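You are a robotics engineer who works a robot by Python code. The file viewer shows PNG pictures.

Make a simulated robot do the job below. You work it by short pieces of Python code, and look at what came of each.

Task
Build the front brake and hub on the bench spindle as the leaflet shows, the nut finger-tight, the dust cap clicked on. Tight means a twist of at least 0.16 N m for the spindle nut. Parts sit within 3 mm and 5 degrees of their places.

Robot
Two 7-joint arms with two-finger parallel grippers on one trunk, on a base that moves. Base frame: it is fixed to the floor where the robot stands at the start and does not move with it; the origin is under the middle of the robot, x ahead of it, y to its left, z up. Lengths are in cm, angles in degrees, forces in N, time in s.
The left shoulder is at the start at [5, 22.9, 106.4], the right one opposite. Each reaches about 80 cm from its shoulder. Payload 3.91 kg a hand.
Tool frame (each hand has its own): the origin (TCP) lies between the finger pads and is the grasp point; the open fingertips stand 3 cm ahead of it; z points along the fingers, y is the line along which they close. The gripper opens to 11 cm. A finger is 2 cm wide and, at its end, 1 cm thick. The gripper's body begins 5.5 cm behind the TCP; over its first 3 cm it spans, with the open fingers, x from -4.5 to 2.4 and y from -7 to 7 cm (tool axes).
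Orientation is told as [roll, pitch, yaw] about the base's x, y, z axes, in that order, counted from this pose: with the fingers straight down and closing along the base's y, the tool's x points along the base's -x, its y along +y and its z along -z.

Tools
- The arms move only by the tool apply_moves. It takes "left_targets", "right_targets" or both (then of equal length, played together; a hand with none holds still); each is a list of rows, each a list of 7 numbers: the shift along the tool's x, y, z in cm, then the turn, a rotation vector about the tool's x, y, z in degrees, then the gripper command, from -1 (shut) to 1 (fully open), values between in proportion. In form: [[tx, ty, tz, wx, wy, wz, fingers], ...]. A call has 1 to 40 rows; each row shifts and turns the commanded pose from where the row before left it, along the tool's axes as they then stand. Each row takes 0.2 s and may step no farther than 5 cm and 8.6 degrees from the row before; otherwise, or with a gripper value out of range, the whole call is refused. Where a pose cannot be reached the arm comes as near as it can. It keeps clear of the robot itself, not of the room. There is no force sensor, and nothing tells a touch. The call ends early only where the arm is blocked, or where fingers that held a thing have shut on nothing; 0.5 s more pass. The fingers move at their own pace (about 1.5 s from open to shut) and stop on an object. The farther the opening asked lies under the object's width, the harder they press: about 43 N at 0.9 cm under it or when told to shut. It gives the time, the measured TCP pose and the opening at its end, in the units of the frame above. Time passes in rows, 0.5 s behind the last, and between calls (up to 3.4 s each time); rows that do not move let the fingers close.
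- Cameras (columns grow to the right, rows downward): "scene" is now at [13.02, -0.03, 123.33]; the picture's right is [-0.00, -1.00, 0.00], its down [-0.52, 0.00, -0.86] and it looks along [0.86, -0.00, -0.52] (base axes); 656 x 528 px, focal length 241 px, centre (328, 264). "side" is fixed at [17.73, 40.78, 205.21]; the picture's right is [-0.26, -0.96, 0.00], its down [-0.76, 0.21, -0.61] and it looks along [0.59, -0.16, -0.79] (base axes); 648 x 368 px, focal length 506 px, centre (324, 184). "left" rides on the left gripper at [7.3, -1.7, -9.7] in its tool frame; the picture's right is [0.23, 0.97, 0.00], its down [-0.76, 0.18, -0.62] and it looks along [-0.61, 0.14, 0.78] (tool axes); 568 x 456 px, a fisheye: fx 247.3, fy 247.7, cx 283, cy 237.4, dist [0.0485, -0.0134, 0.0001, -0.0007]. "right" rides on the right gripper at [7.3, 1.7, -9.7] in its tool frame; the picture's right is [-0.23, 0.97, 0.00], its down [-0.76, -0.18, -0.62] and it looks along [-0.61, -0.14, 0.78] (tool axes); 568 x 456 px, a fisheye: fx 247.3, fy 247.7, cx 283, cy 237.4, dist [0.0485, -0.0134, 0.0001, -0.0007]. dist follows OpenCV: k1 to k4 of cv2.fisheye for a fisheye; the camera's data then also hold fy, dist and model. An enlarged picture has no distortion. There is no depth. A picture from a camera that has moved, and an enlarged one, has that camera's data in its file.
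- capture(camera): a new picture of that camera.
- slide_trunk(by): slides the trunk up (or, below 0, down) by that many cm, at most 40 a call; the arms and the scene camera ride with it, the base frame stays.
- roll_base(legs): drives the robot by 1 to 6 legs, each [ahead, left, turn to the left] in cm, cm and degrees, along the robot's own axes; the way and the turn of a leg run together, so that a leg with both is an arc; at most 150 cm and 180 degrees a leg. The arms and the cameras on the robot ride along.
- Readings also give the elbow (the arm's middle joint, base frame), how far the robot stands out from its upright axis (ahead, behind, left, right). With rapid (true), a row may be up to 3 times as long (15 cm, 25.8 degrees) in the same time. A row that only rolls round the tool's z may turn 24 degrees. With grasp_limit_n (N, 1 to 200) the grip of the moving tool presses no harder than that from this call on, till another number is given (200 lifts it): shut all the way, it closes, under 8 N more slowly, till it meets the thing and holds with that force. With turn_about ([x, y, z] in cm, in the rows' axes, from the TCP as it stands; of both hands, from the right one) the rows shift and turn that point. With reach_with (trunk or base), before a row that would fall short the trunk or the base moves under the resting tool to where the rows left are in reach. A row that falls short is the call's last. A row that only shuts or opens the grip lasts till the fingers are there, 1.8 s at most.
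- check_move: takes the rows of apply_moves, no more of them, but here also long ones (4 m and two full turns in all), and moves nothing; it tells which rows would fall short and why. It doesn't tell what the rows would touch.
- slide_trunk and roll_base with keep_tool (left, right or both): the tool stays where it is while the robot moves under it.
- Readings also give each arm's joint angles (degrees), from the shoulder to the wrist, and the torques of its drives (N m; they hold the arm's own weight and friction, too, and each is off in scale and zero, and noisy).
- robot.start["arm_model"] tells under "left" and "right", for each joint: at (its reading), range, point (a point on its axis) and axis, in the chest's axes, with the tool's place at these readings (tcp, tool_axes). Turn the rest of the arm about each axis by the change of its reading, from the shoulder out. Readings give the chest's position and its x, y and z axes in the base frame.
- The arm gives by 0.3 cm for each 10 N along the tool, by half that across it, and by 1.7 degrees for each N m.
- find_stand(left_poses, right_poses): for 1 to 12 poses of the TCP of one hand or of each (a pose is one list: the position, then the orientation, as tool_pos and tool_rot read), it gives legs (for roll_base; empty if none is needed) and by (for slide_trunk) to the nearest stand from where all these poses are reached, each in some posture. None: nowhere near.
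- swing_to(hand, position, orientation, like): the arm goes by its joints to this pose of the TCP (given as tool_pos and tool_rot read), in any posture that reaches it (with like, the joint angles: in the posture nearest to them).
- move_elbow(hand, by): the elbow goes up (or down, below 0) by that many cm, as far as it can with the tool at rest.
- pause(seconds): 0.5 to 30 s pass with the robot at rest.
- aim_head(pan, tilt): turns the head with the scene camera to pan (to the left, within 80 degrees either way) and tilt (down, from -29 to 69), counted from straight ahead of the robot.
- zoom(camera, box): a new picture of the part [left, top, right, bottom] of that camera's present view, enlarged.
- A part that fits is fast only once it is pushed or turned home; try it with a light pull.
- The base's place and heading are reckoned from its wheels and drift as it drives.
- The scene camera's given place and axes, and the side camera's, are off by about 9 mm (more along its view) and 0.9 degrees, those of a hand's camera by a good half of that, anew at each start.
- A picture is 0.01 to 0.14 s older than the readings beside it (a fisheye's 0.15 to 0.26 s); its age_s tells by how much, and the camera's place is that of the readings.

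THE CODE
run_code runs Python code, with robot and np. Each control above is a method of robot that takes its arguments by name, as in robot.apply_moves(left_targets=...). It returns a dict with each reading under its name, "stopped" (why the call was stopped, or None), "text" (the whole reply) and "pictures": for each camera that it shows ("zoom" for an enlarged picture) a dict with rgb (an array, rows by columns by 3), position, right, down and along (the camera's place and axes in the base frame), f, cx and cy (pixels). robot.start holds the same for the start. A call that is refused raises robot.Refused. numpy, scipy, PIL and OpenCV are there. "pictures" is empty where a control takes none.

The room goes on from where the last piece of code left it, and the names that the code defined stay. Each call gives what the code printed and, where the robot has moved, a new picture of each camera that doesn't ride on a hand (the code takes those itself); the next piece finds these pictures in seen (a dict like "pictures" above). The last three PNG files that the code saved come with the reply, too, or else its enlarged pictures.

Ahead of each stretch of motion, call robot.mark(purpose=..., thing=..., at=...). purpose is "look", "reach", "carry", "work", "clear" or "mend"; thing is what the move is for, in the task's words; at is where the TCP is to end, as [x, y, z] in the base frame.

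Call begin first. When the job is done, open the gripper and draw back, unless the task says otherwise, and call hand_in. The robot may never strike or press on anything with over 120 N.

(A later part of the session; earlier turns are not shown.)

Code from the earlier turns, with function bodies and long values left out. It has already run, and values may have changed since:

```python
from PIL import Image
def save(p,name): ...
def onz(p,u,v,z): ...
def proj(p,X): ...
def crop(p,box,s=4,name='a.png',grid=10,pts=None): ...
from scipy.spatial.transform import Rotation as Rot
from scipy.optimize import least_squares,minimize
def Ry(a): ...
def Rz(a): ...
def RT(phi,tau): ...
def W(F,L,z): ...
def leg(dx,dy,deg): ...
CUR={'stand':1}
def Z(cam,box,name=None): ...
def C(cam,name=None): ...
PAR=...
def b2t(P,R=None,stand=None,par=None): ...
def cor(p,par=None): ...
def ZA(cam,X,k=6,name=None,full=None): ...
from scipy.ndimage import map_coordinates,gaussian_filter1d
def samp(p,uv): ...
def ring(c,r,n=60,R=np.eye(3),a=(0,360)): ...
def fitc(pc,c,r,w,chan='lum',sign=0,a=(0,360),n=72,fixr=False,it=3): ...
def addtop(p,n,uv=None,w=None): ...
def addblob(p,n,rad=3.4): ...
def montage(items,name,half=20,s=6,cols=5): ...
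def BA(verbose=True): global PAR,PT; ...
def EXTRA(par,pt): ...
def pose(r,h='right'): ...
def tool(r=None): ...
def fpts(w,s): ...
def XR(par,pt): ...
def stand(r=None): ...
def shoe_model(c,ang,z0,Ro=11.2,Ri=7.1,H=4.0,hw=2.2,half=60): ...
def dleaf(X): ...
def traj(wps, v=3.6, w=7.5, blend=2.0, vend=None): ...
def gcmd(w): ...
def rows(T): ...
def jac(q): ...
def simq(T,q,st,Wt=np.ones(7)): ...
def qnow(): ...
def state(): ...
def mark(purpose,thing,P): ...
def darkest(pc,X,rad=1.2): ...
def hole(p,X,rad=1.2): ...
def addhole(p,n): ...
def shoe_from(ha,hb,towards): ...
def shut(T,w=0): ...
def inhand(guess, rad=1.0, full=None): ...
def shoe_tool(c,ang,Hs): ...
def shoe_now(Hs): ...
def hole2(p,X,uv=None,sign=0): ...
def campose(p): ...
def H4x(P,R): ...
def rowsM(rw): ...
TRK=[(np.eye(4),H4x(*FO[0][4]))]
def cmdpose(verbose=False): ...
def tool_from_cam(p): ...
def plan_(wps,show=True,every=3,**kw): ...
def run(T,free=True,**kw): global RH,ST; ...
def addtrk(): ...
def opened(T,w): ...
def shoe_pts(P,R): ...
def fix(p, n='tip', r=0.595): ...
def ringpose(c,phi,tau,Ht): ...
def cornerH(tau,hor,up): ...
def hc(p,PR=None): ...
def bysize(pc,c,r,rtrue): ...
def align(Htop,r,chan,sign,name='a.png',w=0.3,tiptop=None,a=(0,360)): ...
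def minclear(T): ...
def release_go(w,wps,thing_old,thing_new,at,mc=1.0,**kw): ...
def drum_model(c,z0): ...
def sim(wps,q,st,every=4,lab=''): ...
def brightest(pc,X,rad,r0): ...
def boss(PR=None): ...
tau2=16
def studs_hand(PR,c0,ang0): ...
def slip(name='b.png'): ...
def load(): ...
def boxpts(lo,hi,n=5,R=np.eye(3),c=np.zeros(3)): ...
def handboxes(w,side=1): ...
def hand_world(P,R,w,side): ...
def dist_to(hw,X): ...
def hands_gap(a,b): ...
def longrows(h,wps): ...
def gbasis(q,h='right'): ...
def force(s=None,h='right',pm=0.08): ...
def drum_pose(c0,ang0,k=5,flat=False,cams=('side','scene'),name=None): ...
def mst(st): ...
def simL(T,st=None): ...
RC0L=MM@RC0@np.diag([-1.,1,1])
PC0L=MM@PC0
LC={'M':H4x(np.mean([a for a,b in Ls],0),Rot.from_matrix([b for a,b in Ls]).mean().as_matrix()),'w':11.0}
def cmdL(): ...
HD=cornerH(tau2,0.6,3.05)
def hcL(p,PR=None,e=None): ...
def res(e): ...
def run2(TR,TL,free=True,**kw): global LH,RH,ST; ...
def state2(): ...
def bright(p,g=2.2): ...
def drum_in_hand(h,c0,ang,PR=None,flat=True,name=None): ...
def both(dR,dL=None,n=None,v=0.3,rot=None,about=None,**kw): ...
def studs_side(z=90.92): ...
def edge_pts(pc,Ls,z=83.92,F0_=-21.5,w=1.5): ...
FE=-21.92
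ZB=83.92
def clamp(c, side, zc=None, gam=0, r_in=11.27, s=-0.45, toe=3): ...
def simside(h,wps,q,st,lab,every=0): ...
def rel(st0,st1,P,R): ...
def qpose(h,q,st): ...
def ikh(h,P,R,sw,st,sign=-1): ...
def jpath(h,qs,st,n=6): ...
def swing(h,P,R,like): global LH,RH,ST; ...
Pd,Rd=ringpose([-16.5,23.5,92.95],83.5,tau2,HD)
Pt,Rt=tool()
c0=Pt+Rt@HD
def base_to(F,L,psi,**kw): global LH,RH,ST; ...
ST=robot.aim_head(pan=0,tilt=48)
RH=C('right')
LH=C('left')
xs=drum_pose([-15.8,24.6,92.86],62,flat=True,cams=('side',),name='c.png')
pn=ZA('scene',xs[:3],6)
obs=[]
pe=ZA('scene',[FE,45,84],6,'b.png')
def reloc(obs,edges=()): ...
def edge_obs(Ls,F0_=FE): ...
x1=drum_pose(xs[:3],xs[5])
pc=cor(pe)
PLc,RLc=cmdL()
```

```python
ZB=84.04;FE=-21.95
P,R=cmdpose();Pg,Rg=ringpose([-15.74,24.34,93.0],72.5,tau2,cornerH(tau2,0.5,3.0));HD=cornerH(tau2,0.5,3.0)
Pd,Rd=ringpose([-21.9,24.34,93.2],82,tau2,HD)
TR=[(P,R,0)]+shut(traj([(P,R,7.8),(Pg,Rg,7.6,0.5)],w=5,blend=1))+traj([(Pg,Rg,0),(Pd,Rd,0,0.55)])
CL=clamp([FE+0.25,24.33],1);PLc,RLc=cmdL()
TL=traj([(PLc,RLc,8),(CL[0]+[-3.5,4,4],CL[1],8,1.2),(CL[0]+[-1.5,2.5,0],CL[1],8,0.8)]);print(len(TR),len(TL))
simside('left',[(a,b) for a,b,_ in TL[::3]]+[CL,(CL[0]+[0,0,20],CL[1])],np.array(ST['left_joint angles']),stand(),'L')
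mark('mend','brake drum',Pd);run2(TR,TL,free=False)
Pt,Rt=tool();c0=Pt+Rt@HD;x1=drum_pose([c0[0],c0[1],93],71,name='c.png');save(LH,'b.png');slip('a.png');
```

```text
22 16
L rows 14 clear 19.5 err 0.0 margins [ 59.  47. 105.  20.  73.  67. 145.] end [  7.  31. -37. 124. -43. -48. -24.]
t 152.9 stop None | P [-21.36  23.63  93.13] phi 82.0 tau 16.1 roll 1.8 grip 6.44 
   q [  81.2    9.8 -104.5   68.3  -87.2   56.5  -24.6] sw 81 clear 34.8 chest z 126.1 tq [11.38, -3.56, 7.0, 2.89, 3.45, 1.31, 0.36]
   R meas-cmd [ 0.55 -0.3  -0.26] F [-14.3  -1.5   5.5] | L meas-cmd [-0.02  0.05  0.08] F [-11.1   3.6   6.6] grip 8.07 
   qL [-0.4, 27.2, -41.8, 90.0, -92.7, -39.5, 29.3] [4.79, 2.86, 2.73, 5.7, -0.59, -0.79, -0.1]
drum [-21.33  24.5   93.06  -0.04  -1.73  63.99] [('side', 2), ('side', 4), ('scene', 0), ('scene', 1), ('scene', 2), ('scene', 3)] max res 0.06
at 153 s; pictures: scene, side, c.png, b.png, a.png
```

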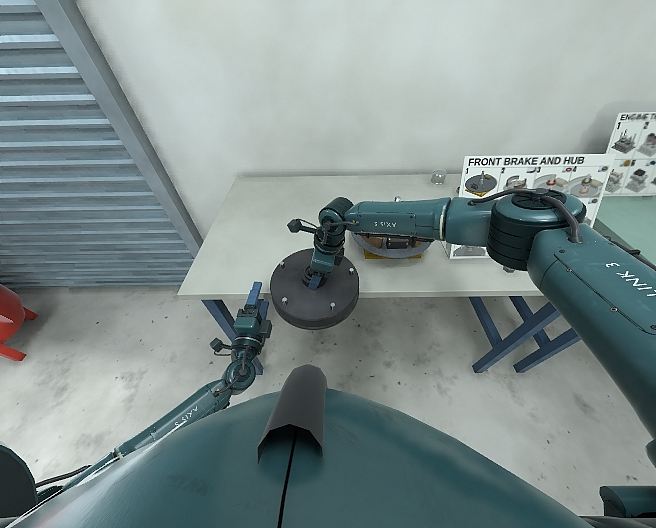

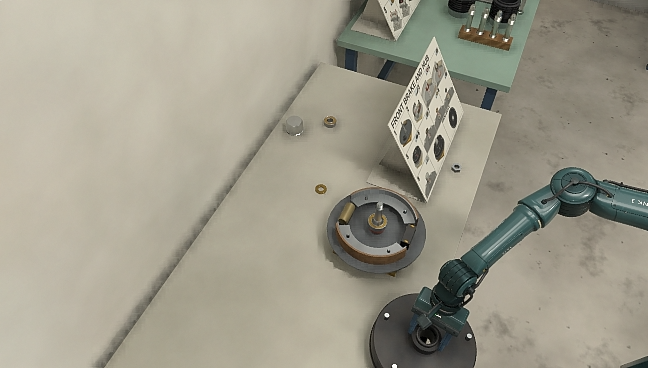

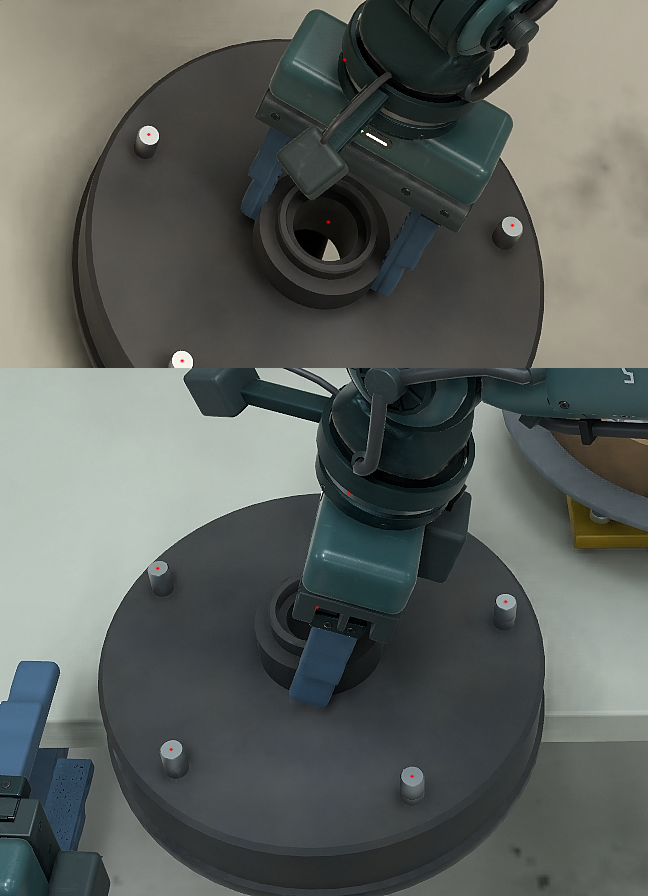

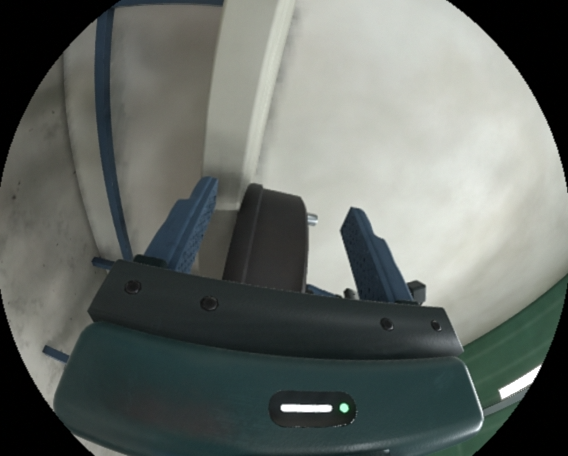

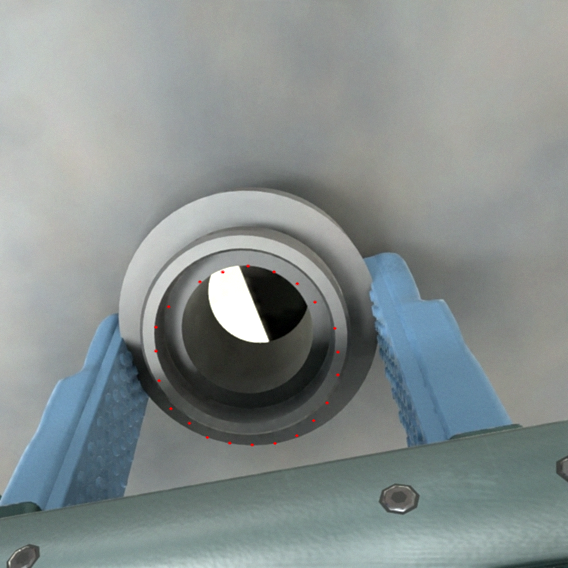

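```python
def drum_pts(x):
    Rt=Rot.from_rotvec(np.radians([x[3],x[4],0])).as_matrix();return [ring(x[:3]+dz*Rt[:,2],r_,180,Rt) for dz,r_ in((-8.96,12.4),(-7.96,12.4),(-3.72,11.7))]
def view_clamp(h,x,name,k=3.5,PR=None):
    P,R=PR or (cmdL() if h=='left' else cmdpose());p=Z(h,[284-284/k,205-228/k,284+284/k,205+228/k]);pc=hcL(p,(P,R)) if h=='left' else hc(p,(P,R))
    Ls=np.arange(0,50,0.5);E=np.c_[np.full(len(Ls),FE),Ls,np.full(len(Ls),ZB)];D=[d[((d-x[:3])[:,:2]@(pc['position']-x[:3])[:2])>120] for d in drum_pts(x)]
    return crop(bright(p,1.5),[0,0,568,568],1.3,name,0,[proj(pc,E)]+[proj(pc,d) for d in D])
view_clamp('left',x1,'a.png')
p=ZA('scene',[FE-2,37,86],6);pc=cor(p);PLc,RLc=cmdL();Ls=np.arange(30,50,0.5)
crop(bright(p,1.3),[200,110,480,440],3,'b.png',0,[proj(pc,np.c_[np.full(len(Ls),FE),Ls,np.full(len(Ls),ZB)])]+[proj(pc,d) for d in drum_pts(x1)]+[proj(pc,PLc+np.vstack([fpts(8.07,1),fpts(8.07,-1)])@RLc.T)]);
```

```text
at 153 s; pictures: a.png, b.png
```

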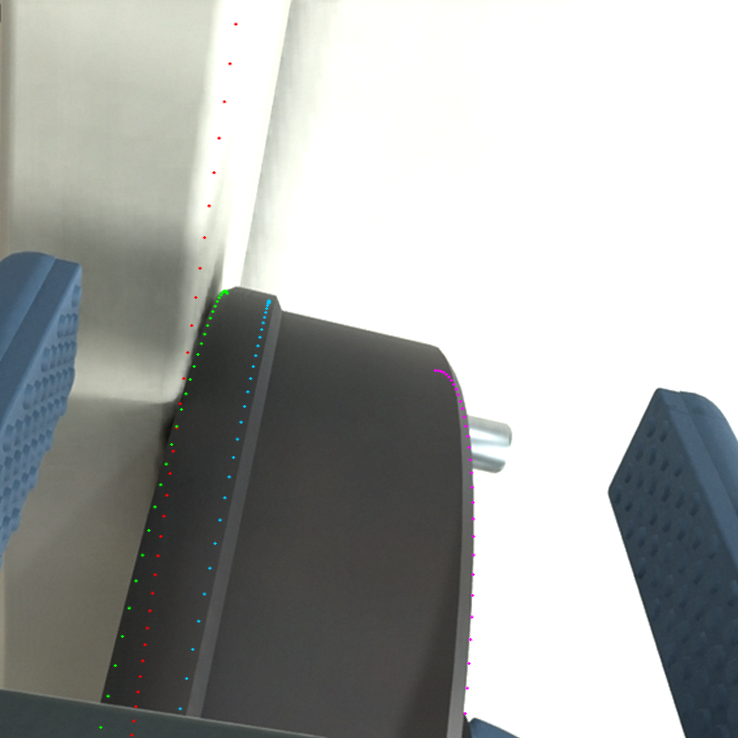

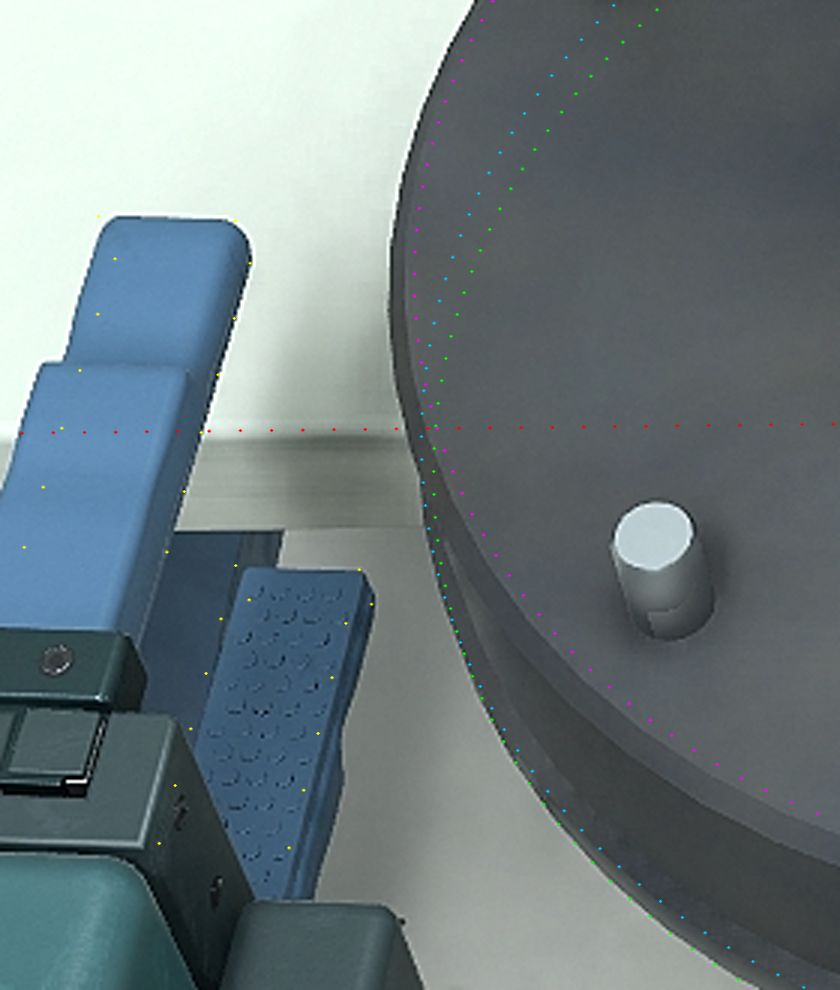

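```python
CL=clamp([-21.68,24.5],1,zc=ZB+2.55);PLc,RLc=cmdL();P,R=cmdpose()
TL=traj([(PLc,RLc,8),(CL[0]+[-0.3,0.5,0],CL[1],7.0,0.7),(CL[0],CL[1],6.1,0.3)]);TL+=[TL[-1]]
TR=[(P,R,0)]*(len(TL)-1)+traj([(P,R,0),(P+[-0.6,0.1,-0.1],R,0,0.15)])
run2(TR,TL,free=False);x1=drum_pose(x1[:3]+[-0.6,0,0],64,name='c.png');view_clamp('left',x1,'a.png');slip('b.png')
print('bottom centre',drum_pts(x1)[0].mean(0))
```

```text
t 156.8 stop None | P [-21.79  23.65  93.25] phi 81.4 tau 16.2 roll 2.4 grip 6.45 
   q [  81.6   10.3 -105.1   70.4  -88.6   55.7  -22.1] sw 81 clear 35.0 chest z 126.1 tq [10.88, -4.6, 7.17, 3.25, 4.02, 1.44, 0.12]
   R meas-cmd [ 0.8  -0.37 -0.06] F [-15.6  -1.2   5.8] | L meas-cmd [ 0.07 -0.14  0.19] F [-8.3  1.6  5.5] grip 6.17 
   qL [2.2, 22.9, -42.5, 87.0, -92.3, -39.0, 26.6] [5.79, 0.53, 2.51, 5.67, -0.61, -0.64, -0.09]
drum [-21.7   24.51  93.03  -0.13  -2.6   63.43] [('side', 2), ('side', 4), ('scene', 0), ('scene', 1), ('scene', 2), ('scene', 3)] max res 0.05
bottom centre [-21.29  24.48  84.08]
at 157 s; pictures: scene, side, c.png, a.png, b.png
```

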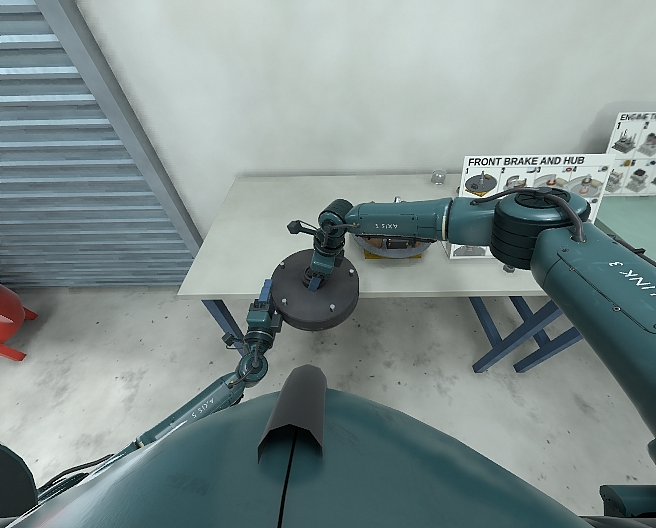

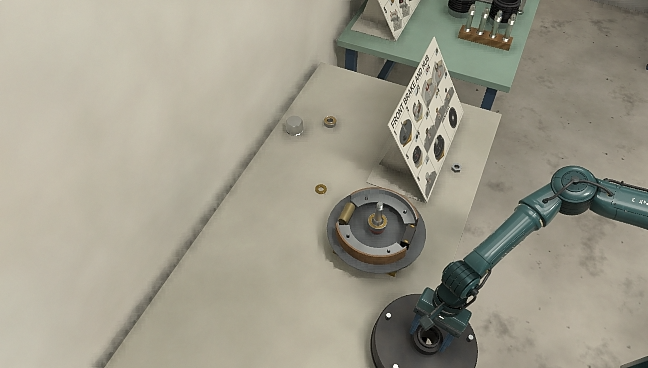

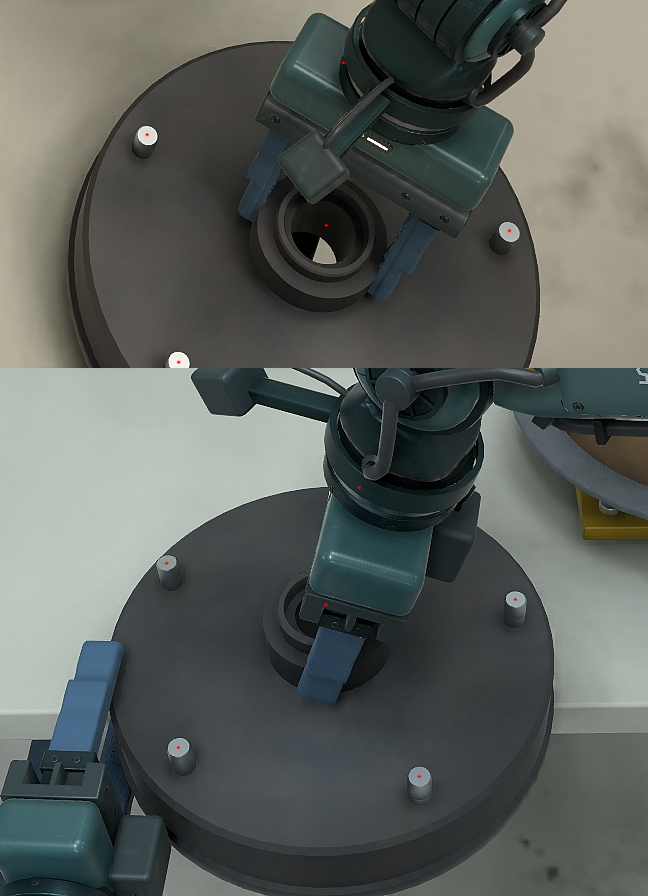

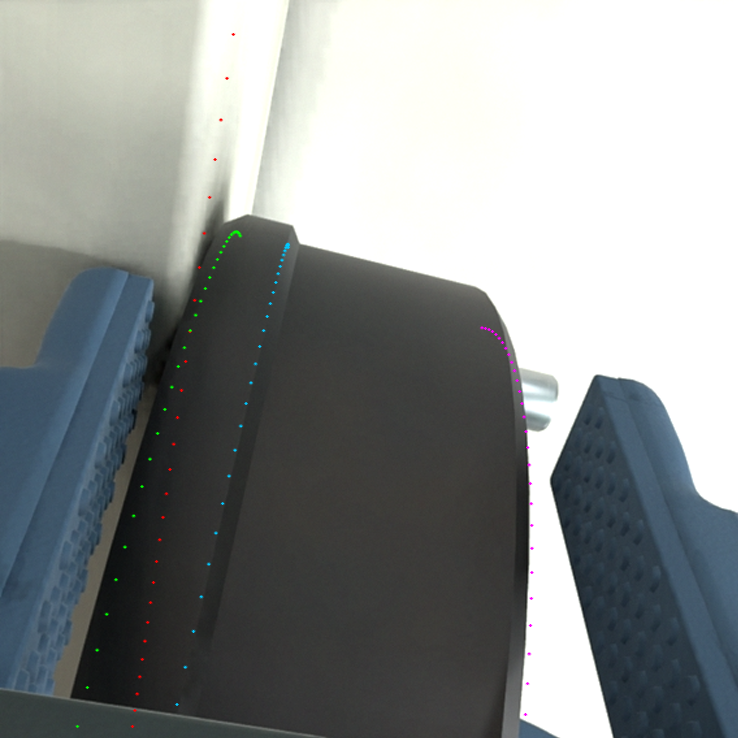

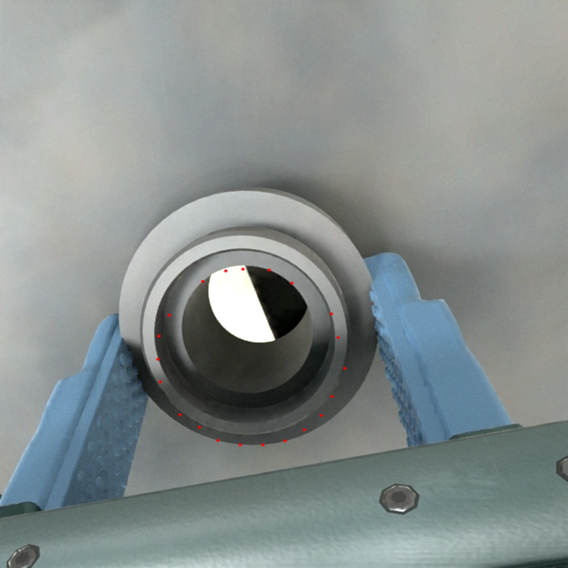

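```python
PLc,RLc=cmdL();P,R=cmdpose();piv=P+R@HD-[0,0,2];Q=Ry(2.4)
TR=traj([(P,R,0),(piv+Q@(P-piv)+[-0.1,0,0],Q@R,0,0.15)],w=0.6)
run2(TR,[(PLc,RLc,6.1)],free=False);x1=drum_pose(x1[:3],63.5);print('bottom centre',drum_pts(x1)[0].mean(0))
PL1=PLc+[0,0.08,-0.03]
run2([cmdpose()+(0,)],[(PLc,RLc,6.1),(PL1,RLc,6.1),(PL1,RLc,0)],free=False);x1=drum_pose(x1[:3],63.5,name='c.png');view_clamp('left',x1,'a.png');print('bottom centre',drum_pts(x1)[0].mean(0))
```

```text
t 158.1 stop None | P [-21.82  23.66  93.25] phi 81.5 tau 15.7 roll 0.6 grip 6.45 
   q [  81.1    9.7 -104.3   68.3  -86.3   57.5  -24.3] sw 82 clear 34.9 chest z 126.1 tq [11.07, -4.49, 7.2, 3.36, 4.23, 1.54, 0.19]
   R meas-cmd [ 0.73 -0.37 -0.03] F [-16.2  -1.3   6.6] | L meas-cmd [ 0.06 -0.15  0.21] F [-8.5  2.   5.5] grip 6.17 
   qL [2.2, 22.9, -42.5, 87.0, -92.2, -39.0, 26.6] [5.95, 1.04, 2.27, 5.61, -0.61, -0.66, -0.1]
drum [-21.78  24.52  93.02  -0.1   -0.74  63.44] [('side', 2), ('side', 4), ('scene', 0), ('scene', 1), ('scene', 2), ('scene', 3)] max res 0.06
bottom centre [-21.67  24.5   84.06]
t 159.2 stop None | P [-21.82  23.66  93.25] phi 81.5 tau 15.8 roll 0.3 grip 6.45 
   q [  81.1    9.6 -104.2   68.1  -86.1   57.7  -24.4] sw 82 clear 34.8 chest z 126.1 tq [11.28, -3.97, 6.73, 3.42, 4.06, 1.54, 0.2]
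   R meas-cmd [ 0.74 -0.38 -0.04] F [-16.2  -2.    6.5] | L meas-cmd [-0.06 -0.25  0.1 ] F [-8.9  5.   7. ] grip 5.3 
   qL [2.3, 23.1, -42.7, 86.7, -92.9, -39.3, 27.6] [6.47, 2.34, 3.55, 5.59, -0.56, -1.35, -0.11]
drum [-21.76  24.52  93.03  -0.07  -0.36  63.5 ] [('side', 2), ('side', 4), ('scene', 0), ('scene', 1), ('scene', 2), ('scene', 3)] max res 0.06
bottom centre [-21.7   24.51  84.07]
at 159 s; pictures: scene, side, c.png, a.png
```

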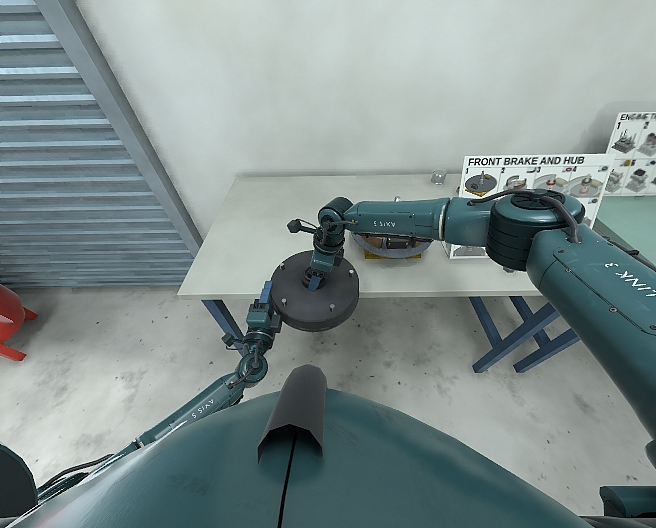

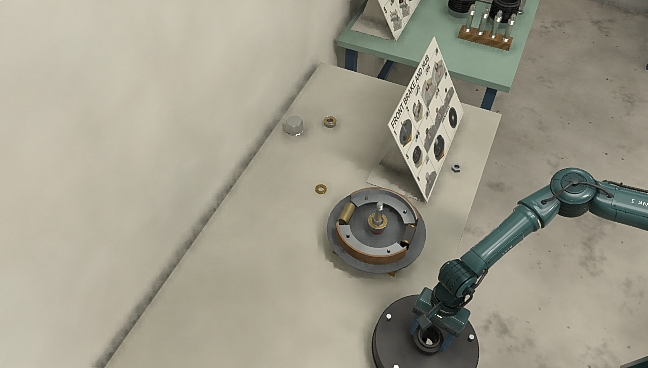

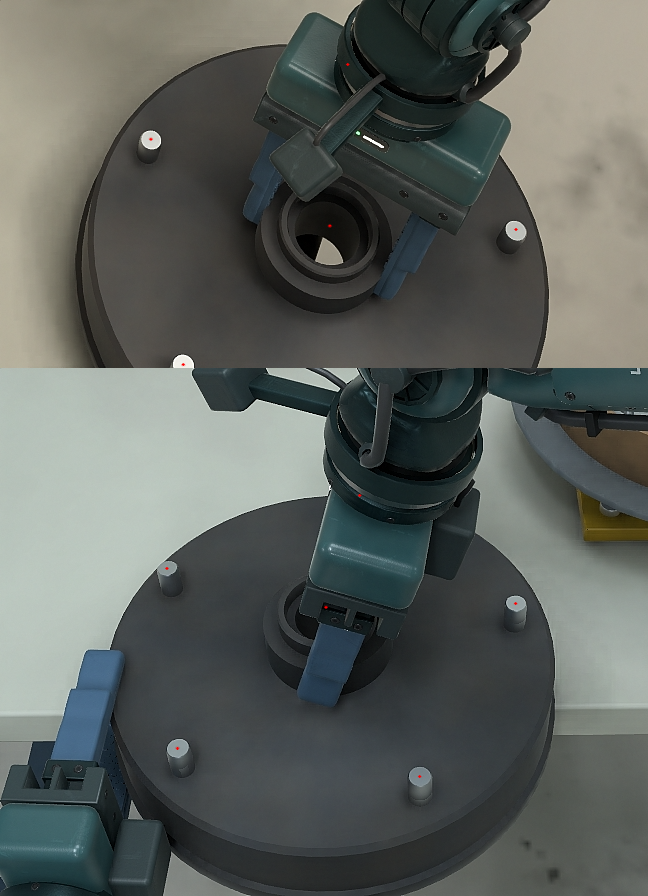

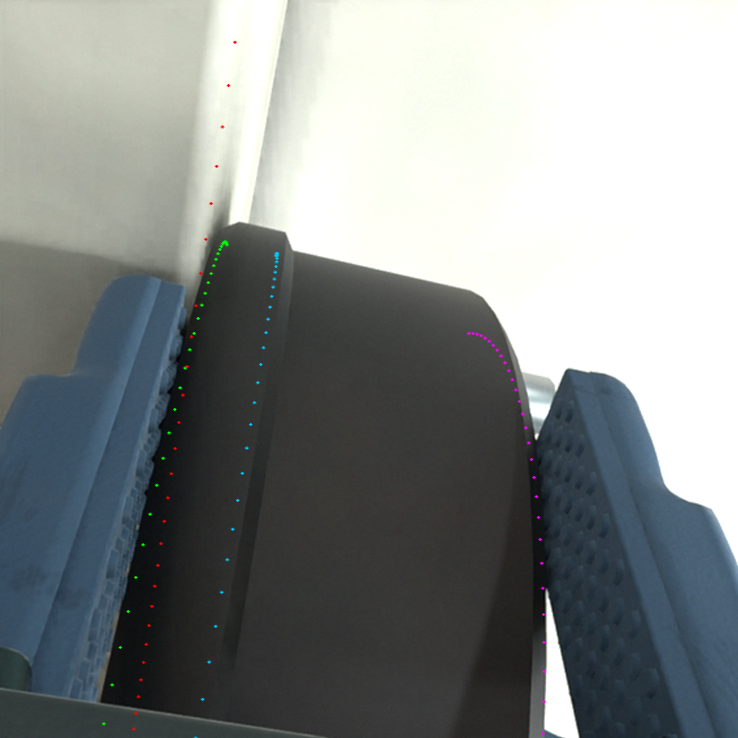

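```python
cE=np.array([-21.70,24.51,0]);CR=clamp(cE,-1,zc=ZB+2.65,r_in=11.25);st=stand();P,R=cmdpose();P1=P+[0.7,-0.35,-0.1];R1=RT(81.5,16)
def obst(X):
    r=np.linalg.norm(X[:,:2]-cE[:2],axis=1);r0=np.linalg.norm(X[:,:2],axis=1);cyl=lambda r,R_,z:np.hypot(np.maximum(0,r-R_),np.maximum(0,X[:,2]-z))
    return np.min([cyl(r,12.5,91.1),cyl(r,3.5,93),cyl(r0,13.5,93.6),cyl(r0,1.5,101.2),np.hypot(np.maximum(0,FE-X[:,0]),np.maximum(0,X[:,2]-ZB)),dleaf(X)])
for mid in ((np.array([-27,8,101.]),RT(55,35)),(np.array([-28,6,100.]),RT(40,55)),(np.array([-28,6,99.]),RT(45,45))):
    qr=sim([(P1+[0,0,5],R1),mid],qnow(),st,0);end=(CR[0]+[-5,-6,3],CR[1]);qw2=ikh('right',*end,135,st);JR=jpath('right',[qr,qw2],st,10)
    print([np.round(a).astype(int).tolist() for a,b in JR],[round(obst(hand_world(a,b,8,1)[1]),1).item() for a,b in JR])
```

```text
rows 10 clear 27.7 err 0.0 margins [ 82.  33.  43.  31.  60.  55. 148.] end [  87.   53. -104.  113. -104.   41.    9.]
[[-28, 12, 100], [-29, 16, 100], [-29, 19, 100], [-29, 20, 100], [-29, 21, 100], [-28, 20, 100], [-27, 18, 99], [-27, 15, 96], [-28, 11, 93], [-30, 6, 90]] [5.6, 4.7, 4.3, 3.3, 2.9, 2.4, 1.5, 0.0, 0.2, 5.1]
 rows 12 clear 27.6 err 0.0 margins [ 84.  33.  42.  22.  10.  56. 123.] end [  64.   63.  -91.  122. -154.   29.   49.]
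[[-30, 10, 99], [-31, 13, 99], [-32, 15, 99], [-32, 17, 100], [-32, 18, 100], [-31, 17, 100], [-30, 16, 99], [-29, 13, 97], [-29, 10, 94], [-30, 6, 90]] [6.1, 3.7, 3.6, 3.9, 4.0, 3.5, 2.3, 0.5, 1.2, 5.1]
 rows 11 clear 27.1 err 0.0 margins [ 84.  33.  42.  25.  33.  55. 140.] end [  77.   60. -102.  119. -131.   31.   32.]
[[-29, 10, 98], [-30, 14, 98], [-31, 16, 99], [-31, 18, 99], [-31, 19, 100], [-30, 18, 100], [-29, 17, 99], [-28, 14, 97], [-29, 10, 94], [-30, 6, 90]] [5.2, 3.2, 3.3, 3.8, 3.8, 3.2, 1.9, 0.0, 0.7, 5.1]
at 159 s; pictures: none, as the robot has not moved
```

```python
mid=(np.array([-28,5,102.]),RT(45,45));end=(CR[0]+[-6,-8,12],CR[1]);qw2=ikh('right',*end,135,st)
TR=[(P,R,0),((P+P1)/2,R,0),(P1,R1,0)]+traj([(P1,R1,8.2),(P1+[0,0,5.5],R1,8.2,2),(mid[0],mid[1],8)])
mark('clear','brake drum',mid[0]);run(TR);x1=drum_pose(x1[:3],63.5)
JR=jpath('right',[qnow(),qw2],st,10);g=[round(obst(hand_world(a,b,8,1)[1]),1).item() for a,b in JR];print(g);assert min(g)>4.5
mark('reach','brake drum',CR[0]);swing('right',*end,qw2)
run(plan_([(CR[0]+[-3.5,-4,3],CR[1],8,2),(CR[0]+[-1.2,-2.2,0],CR[1],7.6,1)],every=20));LH=C('left')
x1=drum_pose(x1[:3],63.5,name='c.png');view_clamp('right',x1,'a.png')
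def scene_clamp(name):
    ims=[]
    for h,PR,w,sd_ in(('left',cmdL(),ST['left_grip_width'],1),('right',cmdpose(),ST['right_grip_width'],-1)):
        p=ZA('scene',PR[0],6);pc=cor(p);uv=proj(pc,PR[0]+np.vstack([fpts(w,1),fpts(w,-1)])@PR[1].T);c=uv.mean(0)
        ims.append(crop(bright(p,1.3),[int(c[0])-80,int(c[1])-130,int(c[0])+80,int(c[1])+110],4,None,0,[proj(pc,d) for d in drum_pts(x1)]+[uv[:0],uv]))
    Image.fromarray(np.hstack(ims)).save(name)
scene_clamp('b.png')
```

```text
["right joints allow a turn about the tool's z of: [160.0, -240.0]"]
t 162.6 stop None | P [-27.89   5.1  102.  ] phi 44.9 tau 45.3 roll 0.2 grip 8.17 
   q [  80.7   63.3 -100.9  121.1 -123.7   33.1   27.3] sw 84 clear 27.9 chest z 126.0 tq [9.55, -0.53, 6.9, 0.42, -0.39, -0.72, 0.03]
   meas-cmd [ 0.04 -0.03  0.02]
drum [-21.68  24.53  93.    -0.15   0.19  63.46] [('side', 2), ('side', 3), ('side', 4), ('scene', 1), ('scene', 2), ('scene', 3), ('scene', 4)] max res 0.05
[8.3, 7.5, 8.6, 9.9, 10.5, 10.3, 9.8, 8.9, 7.2, 8.2]
t 165.9 stop None | P [-31.05   4.15  98.7 ] phi -113.7 tau -26.6 roll -89.8 grip 8.17 
   q [ -3.4  38.2 -44.1 120.4 -66.7 -48.7   0.7] sw 137 clear 32.0 chest z 126.0 tq [4.93, 1.51, 4.05, 3.63, -1.13, -0.09, 0.01]
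   R meas-cmd [-0. -0. -0.] F [ 1.7  1.3 -1. ] | L meas-cmd [ 0.   -0.19  0.07] F [-10.2   5.4   9.5] grip 5.3 
   qL [2.4, 23.0, -42.6, 86.6, -92.7, -39.0, 27.4] [7.4, 2.58, 3.61, 6.67, -0.53, -1.72, -0.09]
0 [-31.09   4.14  98.68] [ -3.  38. -44. 121. -66. -49.   1.] sw 136 clear 32.0 err 0.0
12 [-26.32   9.91  86.69] [  6.  21. -52.  86. -87. -47.  23.] sw 146 clear 29.0 err 0.0
rows 12 min clear 29.0 max err 0.0
["right joints allow a turn about the tool's z of: [140.0, -190.0]"]
t 168.6 stop None | P [-26.28   9.88  86.69] phi 93.4 tau -180.0 roll -89.9 grip 7.55 
   q [  5.8  21.1 -51.3  86.1 -88.2 -45.9  22.9] sw 147 clear 28.9 chest z 126.0 tq [6.76, -0.71, 2.61, 3.57, -0.99, -0.4, -0.01]
   meas-cmd [-0.   -0.03  0.01]
drum [-21.67  24.52  93.01  -0.04   0.19  63.44] [('side', 2), ('side', 3), ('side', 4), ('scene', 0), ('scene', 1), ('scene', 2), ('scene', 3), ('scene', 4)] max res 0.05
at 169 s; pictures: scene, side, c.png, a.png, b.png
```

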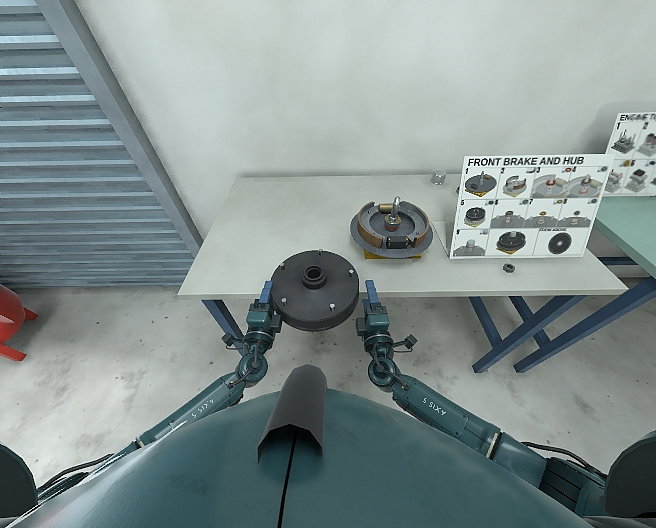

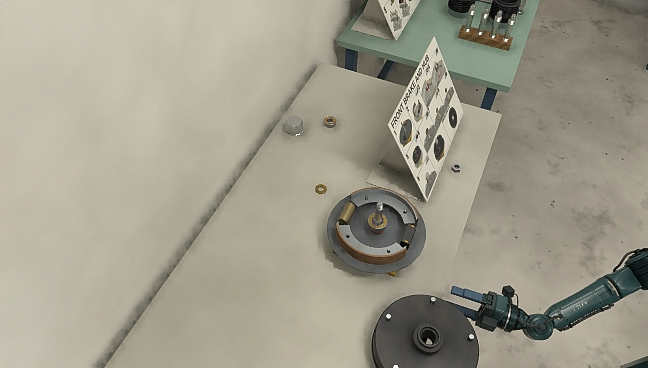

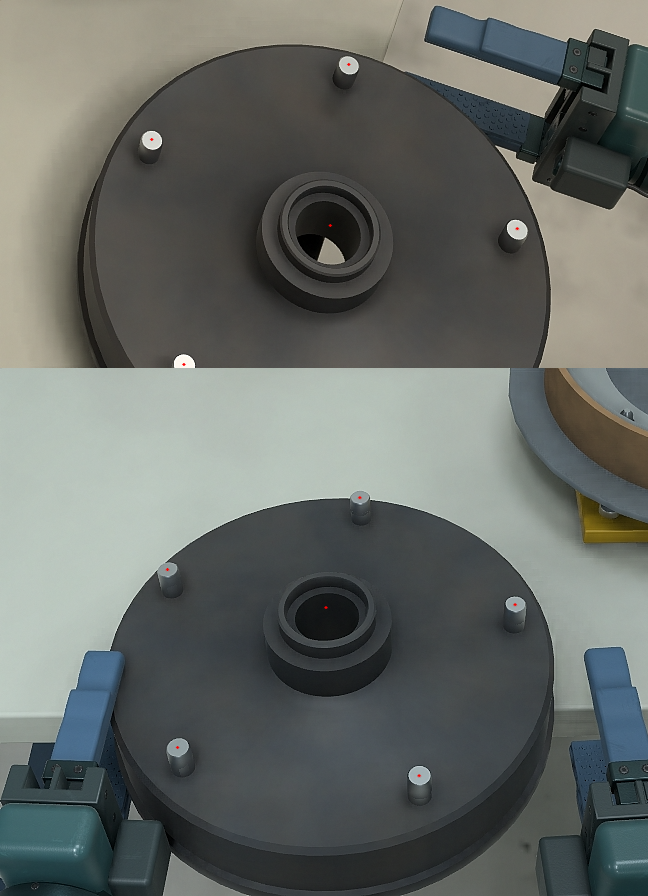

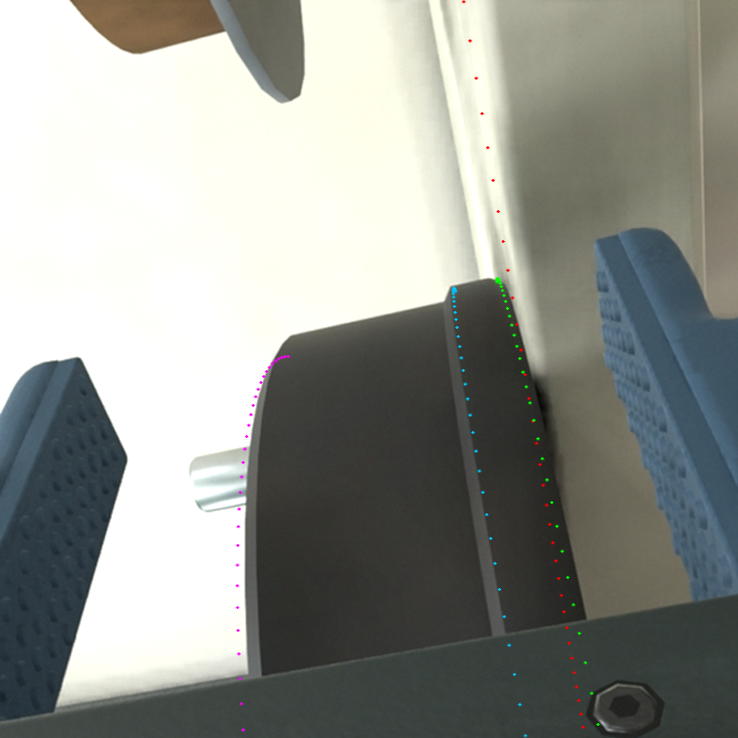

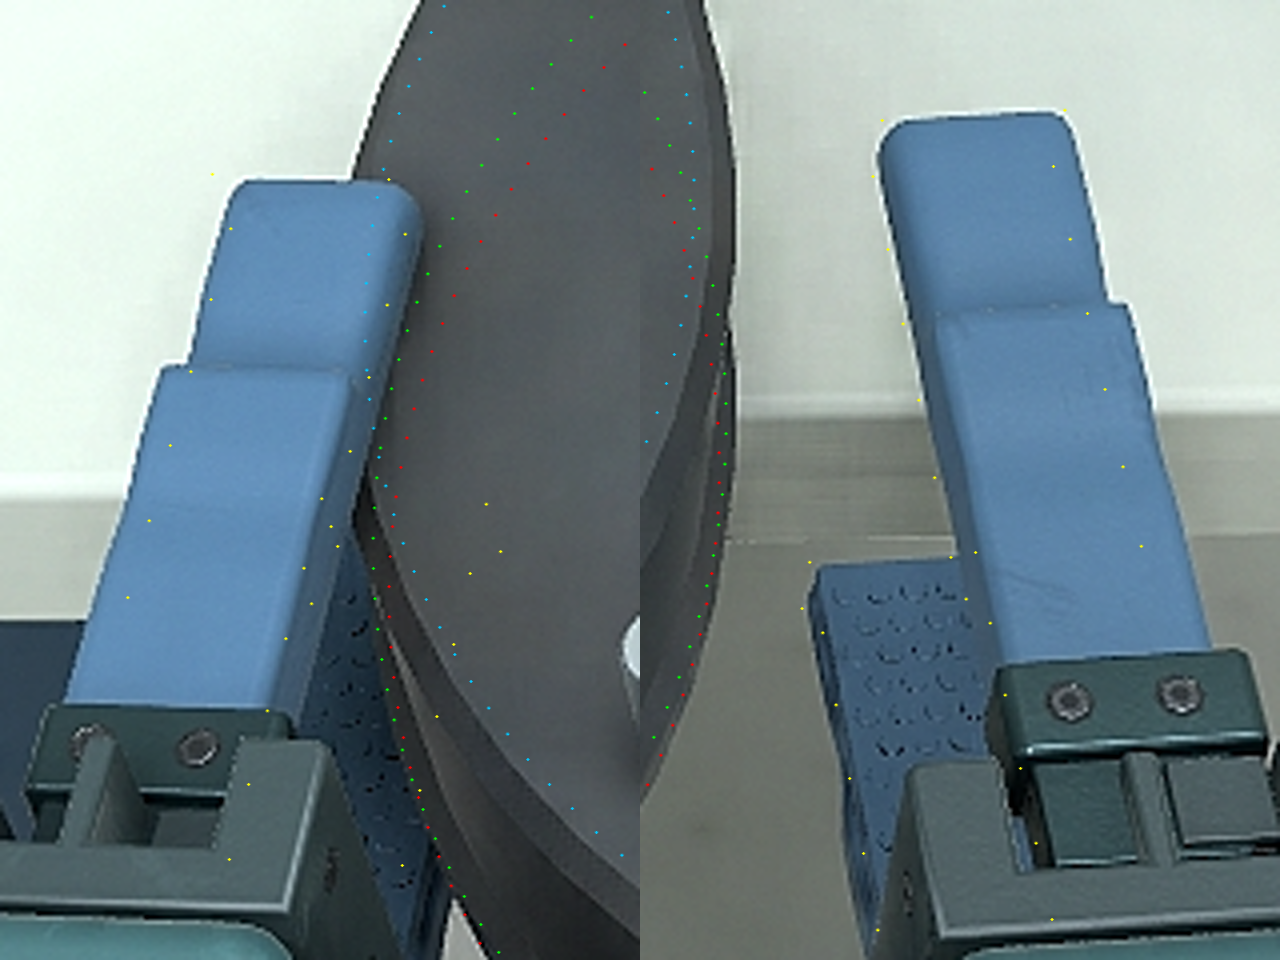

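```python
ps=ZA('side',[0,0,93],5);pn=ZA('scene',[0,0,94],6);pnc=fix(pn);psc=fix(ps);ims=[]
for pc in(pnc,psc):
    for a in((65,115),(245,295)):
        t=np.radians(np.linspace(*a,30));rs=np.linspace(10,11.6,161);v=np.mean([samp(pc,proj(pc,np.c_[rs*np.cos(u),rs*np.sin(u),np.full(161,93.43)])) for u in t],0);g=gaussian_filter1d(v[:,0]-v[:,2],2,order=1)
        print(pc['cam'],a,'lining from %.2f to %.2f'%(rs[g.argmax()],rs[g.argmin()]))
crop(pn,[60,60,600,440],2.2,'a.png',0,[proj(pnc,ring([0,0,93.43],11.0,90)),proj(pnc,ring([0,0,89.45],13.4,90)),proj(pnc,ring([0,0,89.45],11.0,90))]);
```

```text
fix scene [ 0.02 -0.1   0.  ] 0.568 0.014
  fix side [ 0. -0.  0.] 0.595 0.006
scene (65, 115) lining from 10.63 to 11.09
scene (245, 295) lining from 10.73 to 11.18
side (65, 115) lining from 11.30 to 11.30
side (245, 295) lining from 10.66 to 11.10
at 169 s; pictures: a.png
```

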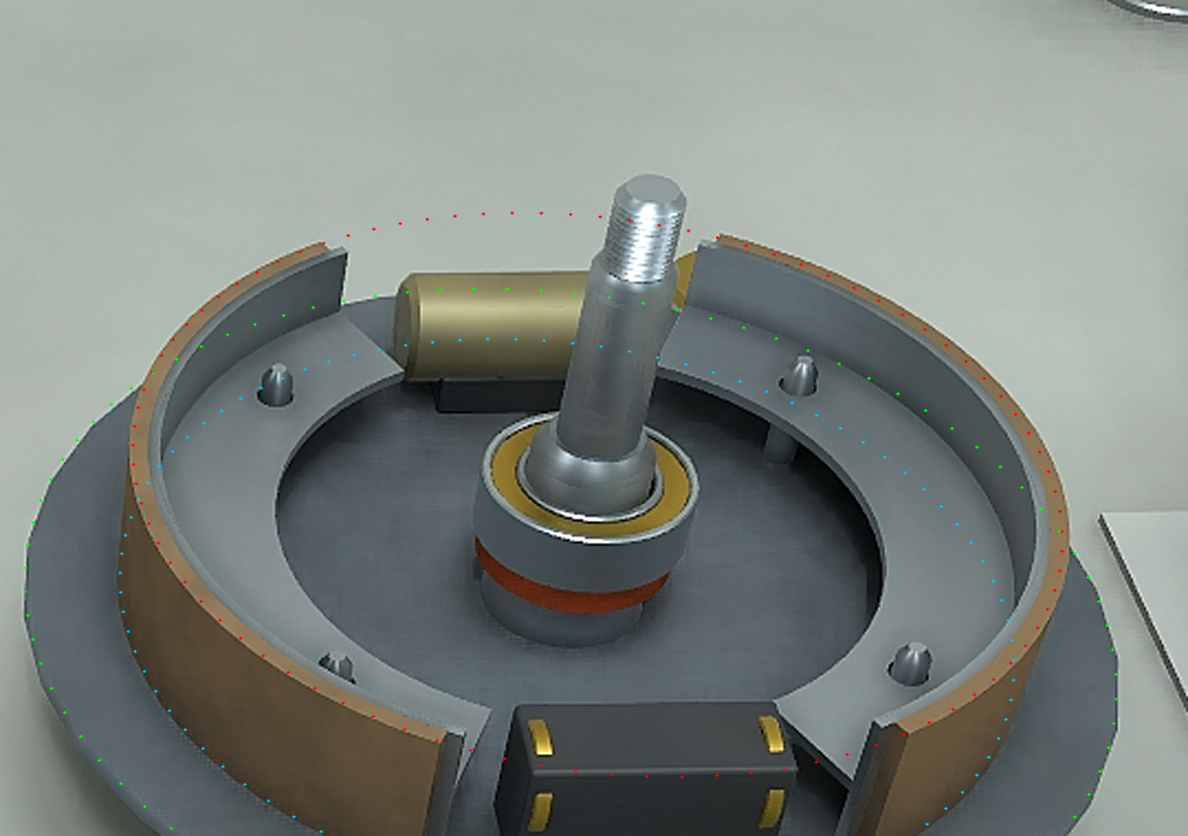

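```python
CR=clamp([-21.68,24.52],-1,zc=ZB+2.63,r_in=11.35);P,R=cmdpose();PLc,RLc=cmdL();PL1=PLc+[0,0.25,0]
TR=shut(traj([(P,R,7.6),(CR[0]+[-0.2,-0.4,0],CR[1],6.8,0.7),(CR[0],CR[1],6.2,0.3)]));TR=TR[:-1]+[TR[-2],TR[-1]]
TL=[(PLc,RLc,0)]*(len(TR)+1)+[(PLc,RLc,6.0),(PLc,RLc,6.0),(PL1,RLc,6.0),(PL1,RLc,6.0),(PL1,RLc,6.0),(PL1,RLc,0)]
run2(TR,TL,free=False);F0={h:force(h=h)[0] for h in('right','left')}
x1=drum_pose(x1[:3],63.5);scene_clamp('b.png');VR0=view_clamp('right',x1,None);VL0=view_clamp('left',x1,None);Image.fromarray(np.hstack([VL0,VR0])).save('a.png')
```

```text
t 174.2 stop None | P [-25.23  12.04  86.6 ] phi 156.5 tau -116.6 roll -89.8 grip 5.27 
   q [  7.8  17.1 -51.7  82.6 -88.3 -46.1  21.9] sw 150 clear 29.5 chest z 126.0 tq [9.11, -1.57, 3.66, 4.92, -1.76, -0.46, -0.13]
   R meas-cmd [-0.15 -0.01 -0.08] F [2.2 1.1 2.3] | L meas-cmd [-0.11 -0.15  0.18] F [-8.1  2.1  8.2] grip 5.27 
   qL [2.3, 23.5, -42.5, 86.7, -92.7, -39.0, 27.7] [7.21, 1.26, 2.94, 6.76, -1.1, -0.58, -0.1]
drum [-21.67  24.51  93.01   0.     0.25  63.48] [('side', 2), ('side', 3), ('side', 4), ('scene', 0), ('scene', 1), ('scene', 2), ('scene', 3), ('scene', 4)] max res 0.06
at 174 s; pictures: scene, side, b.png, a.png
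```

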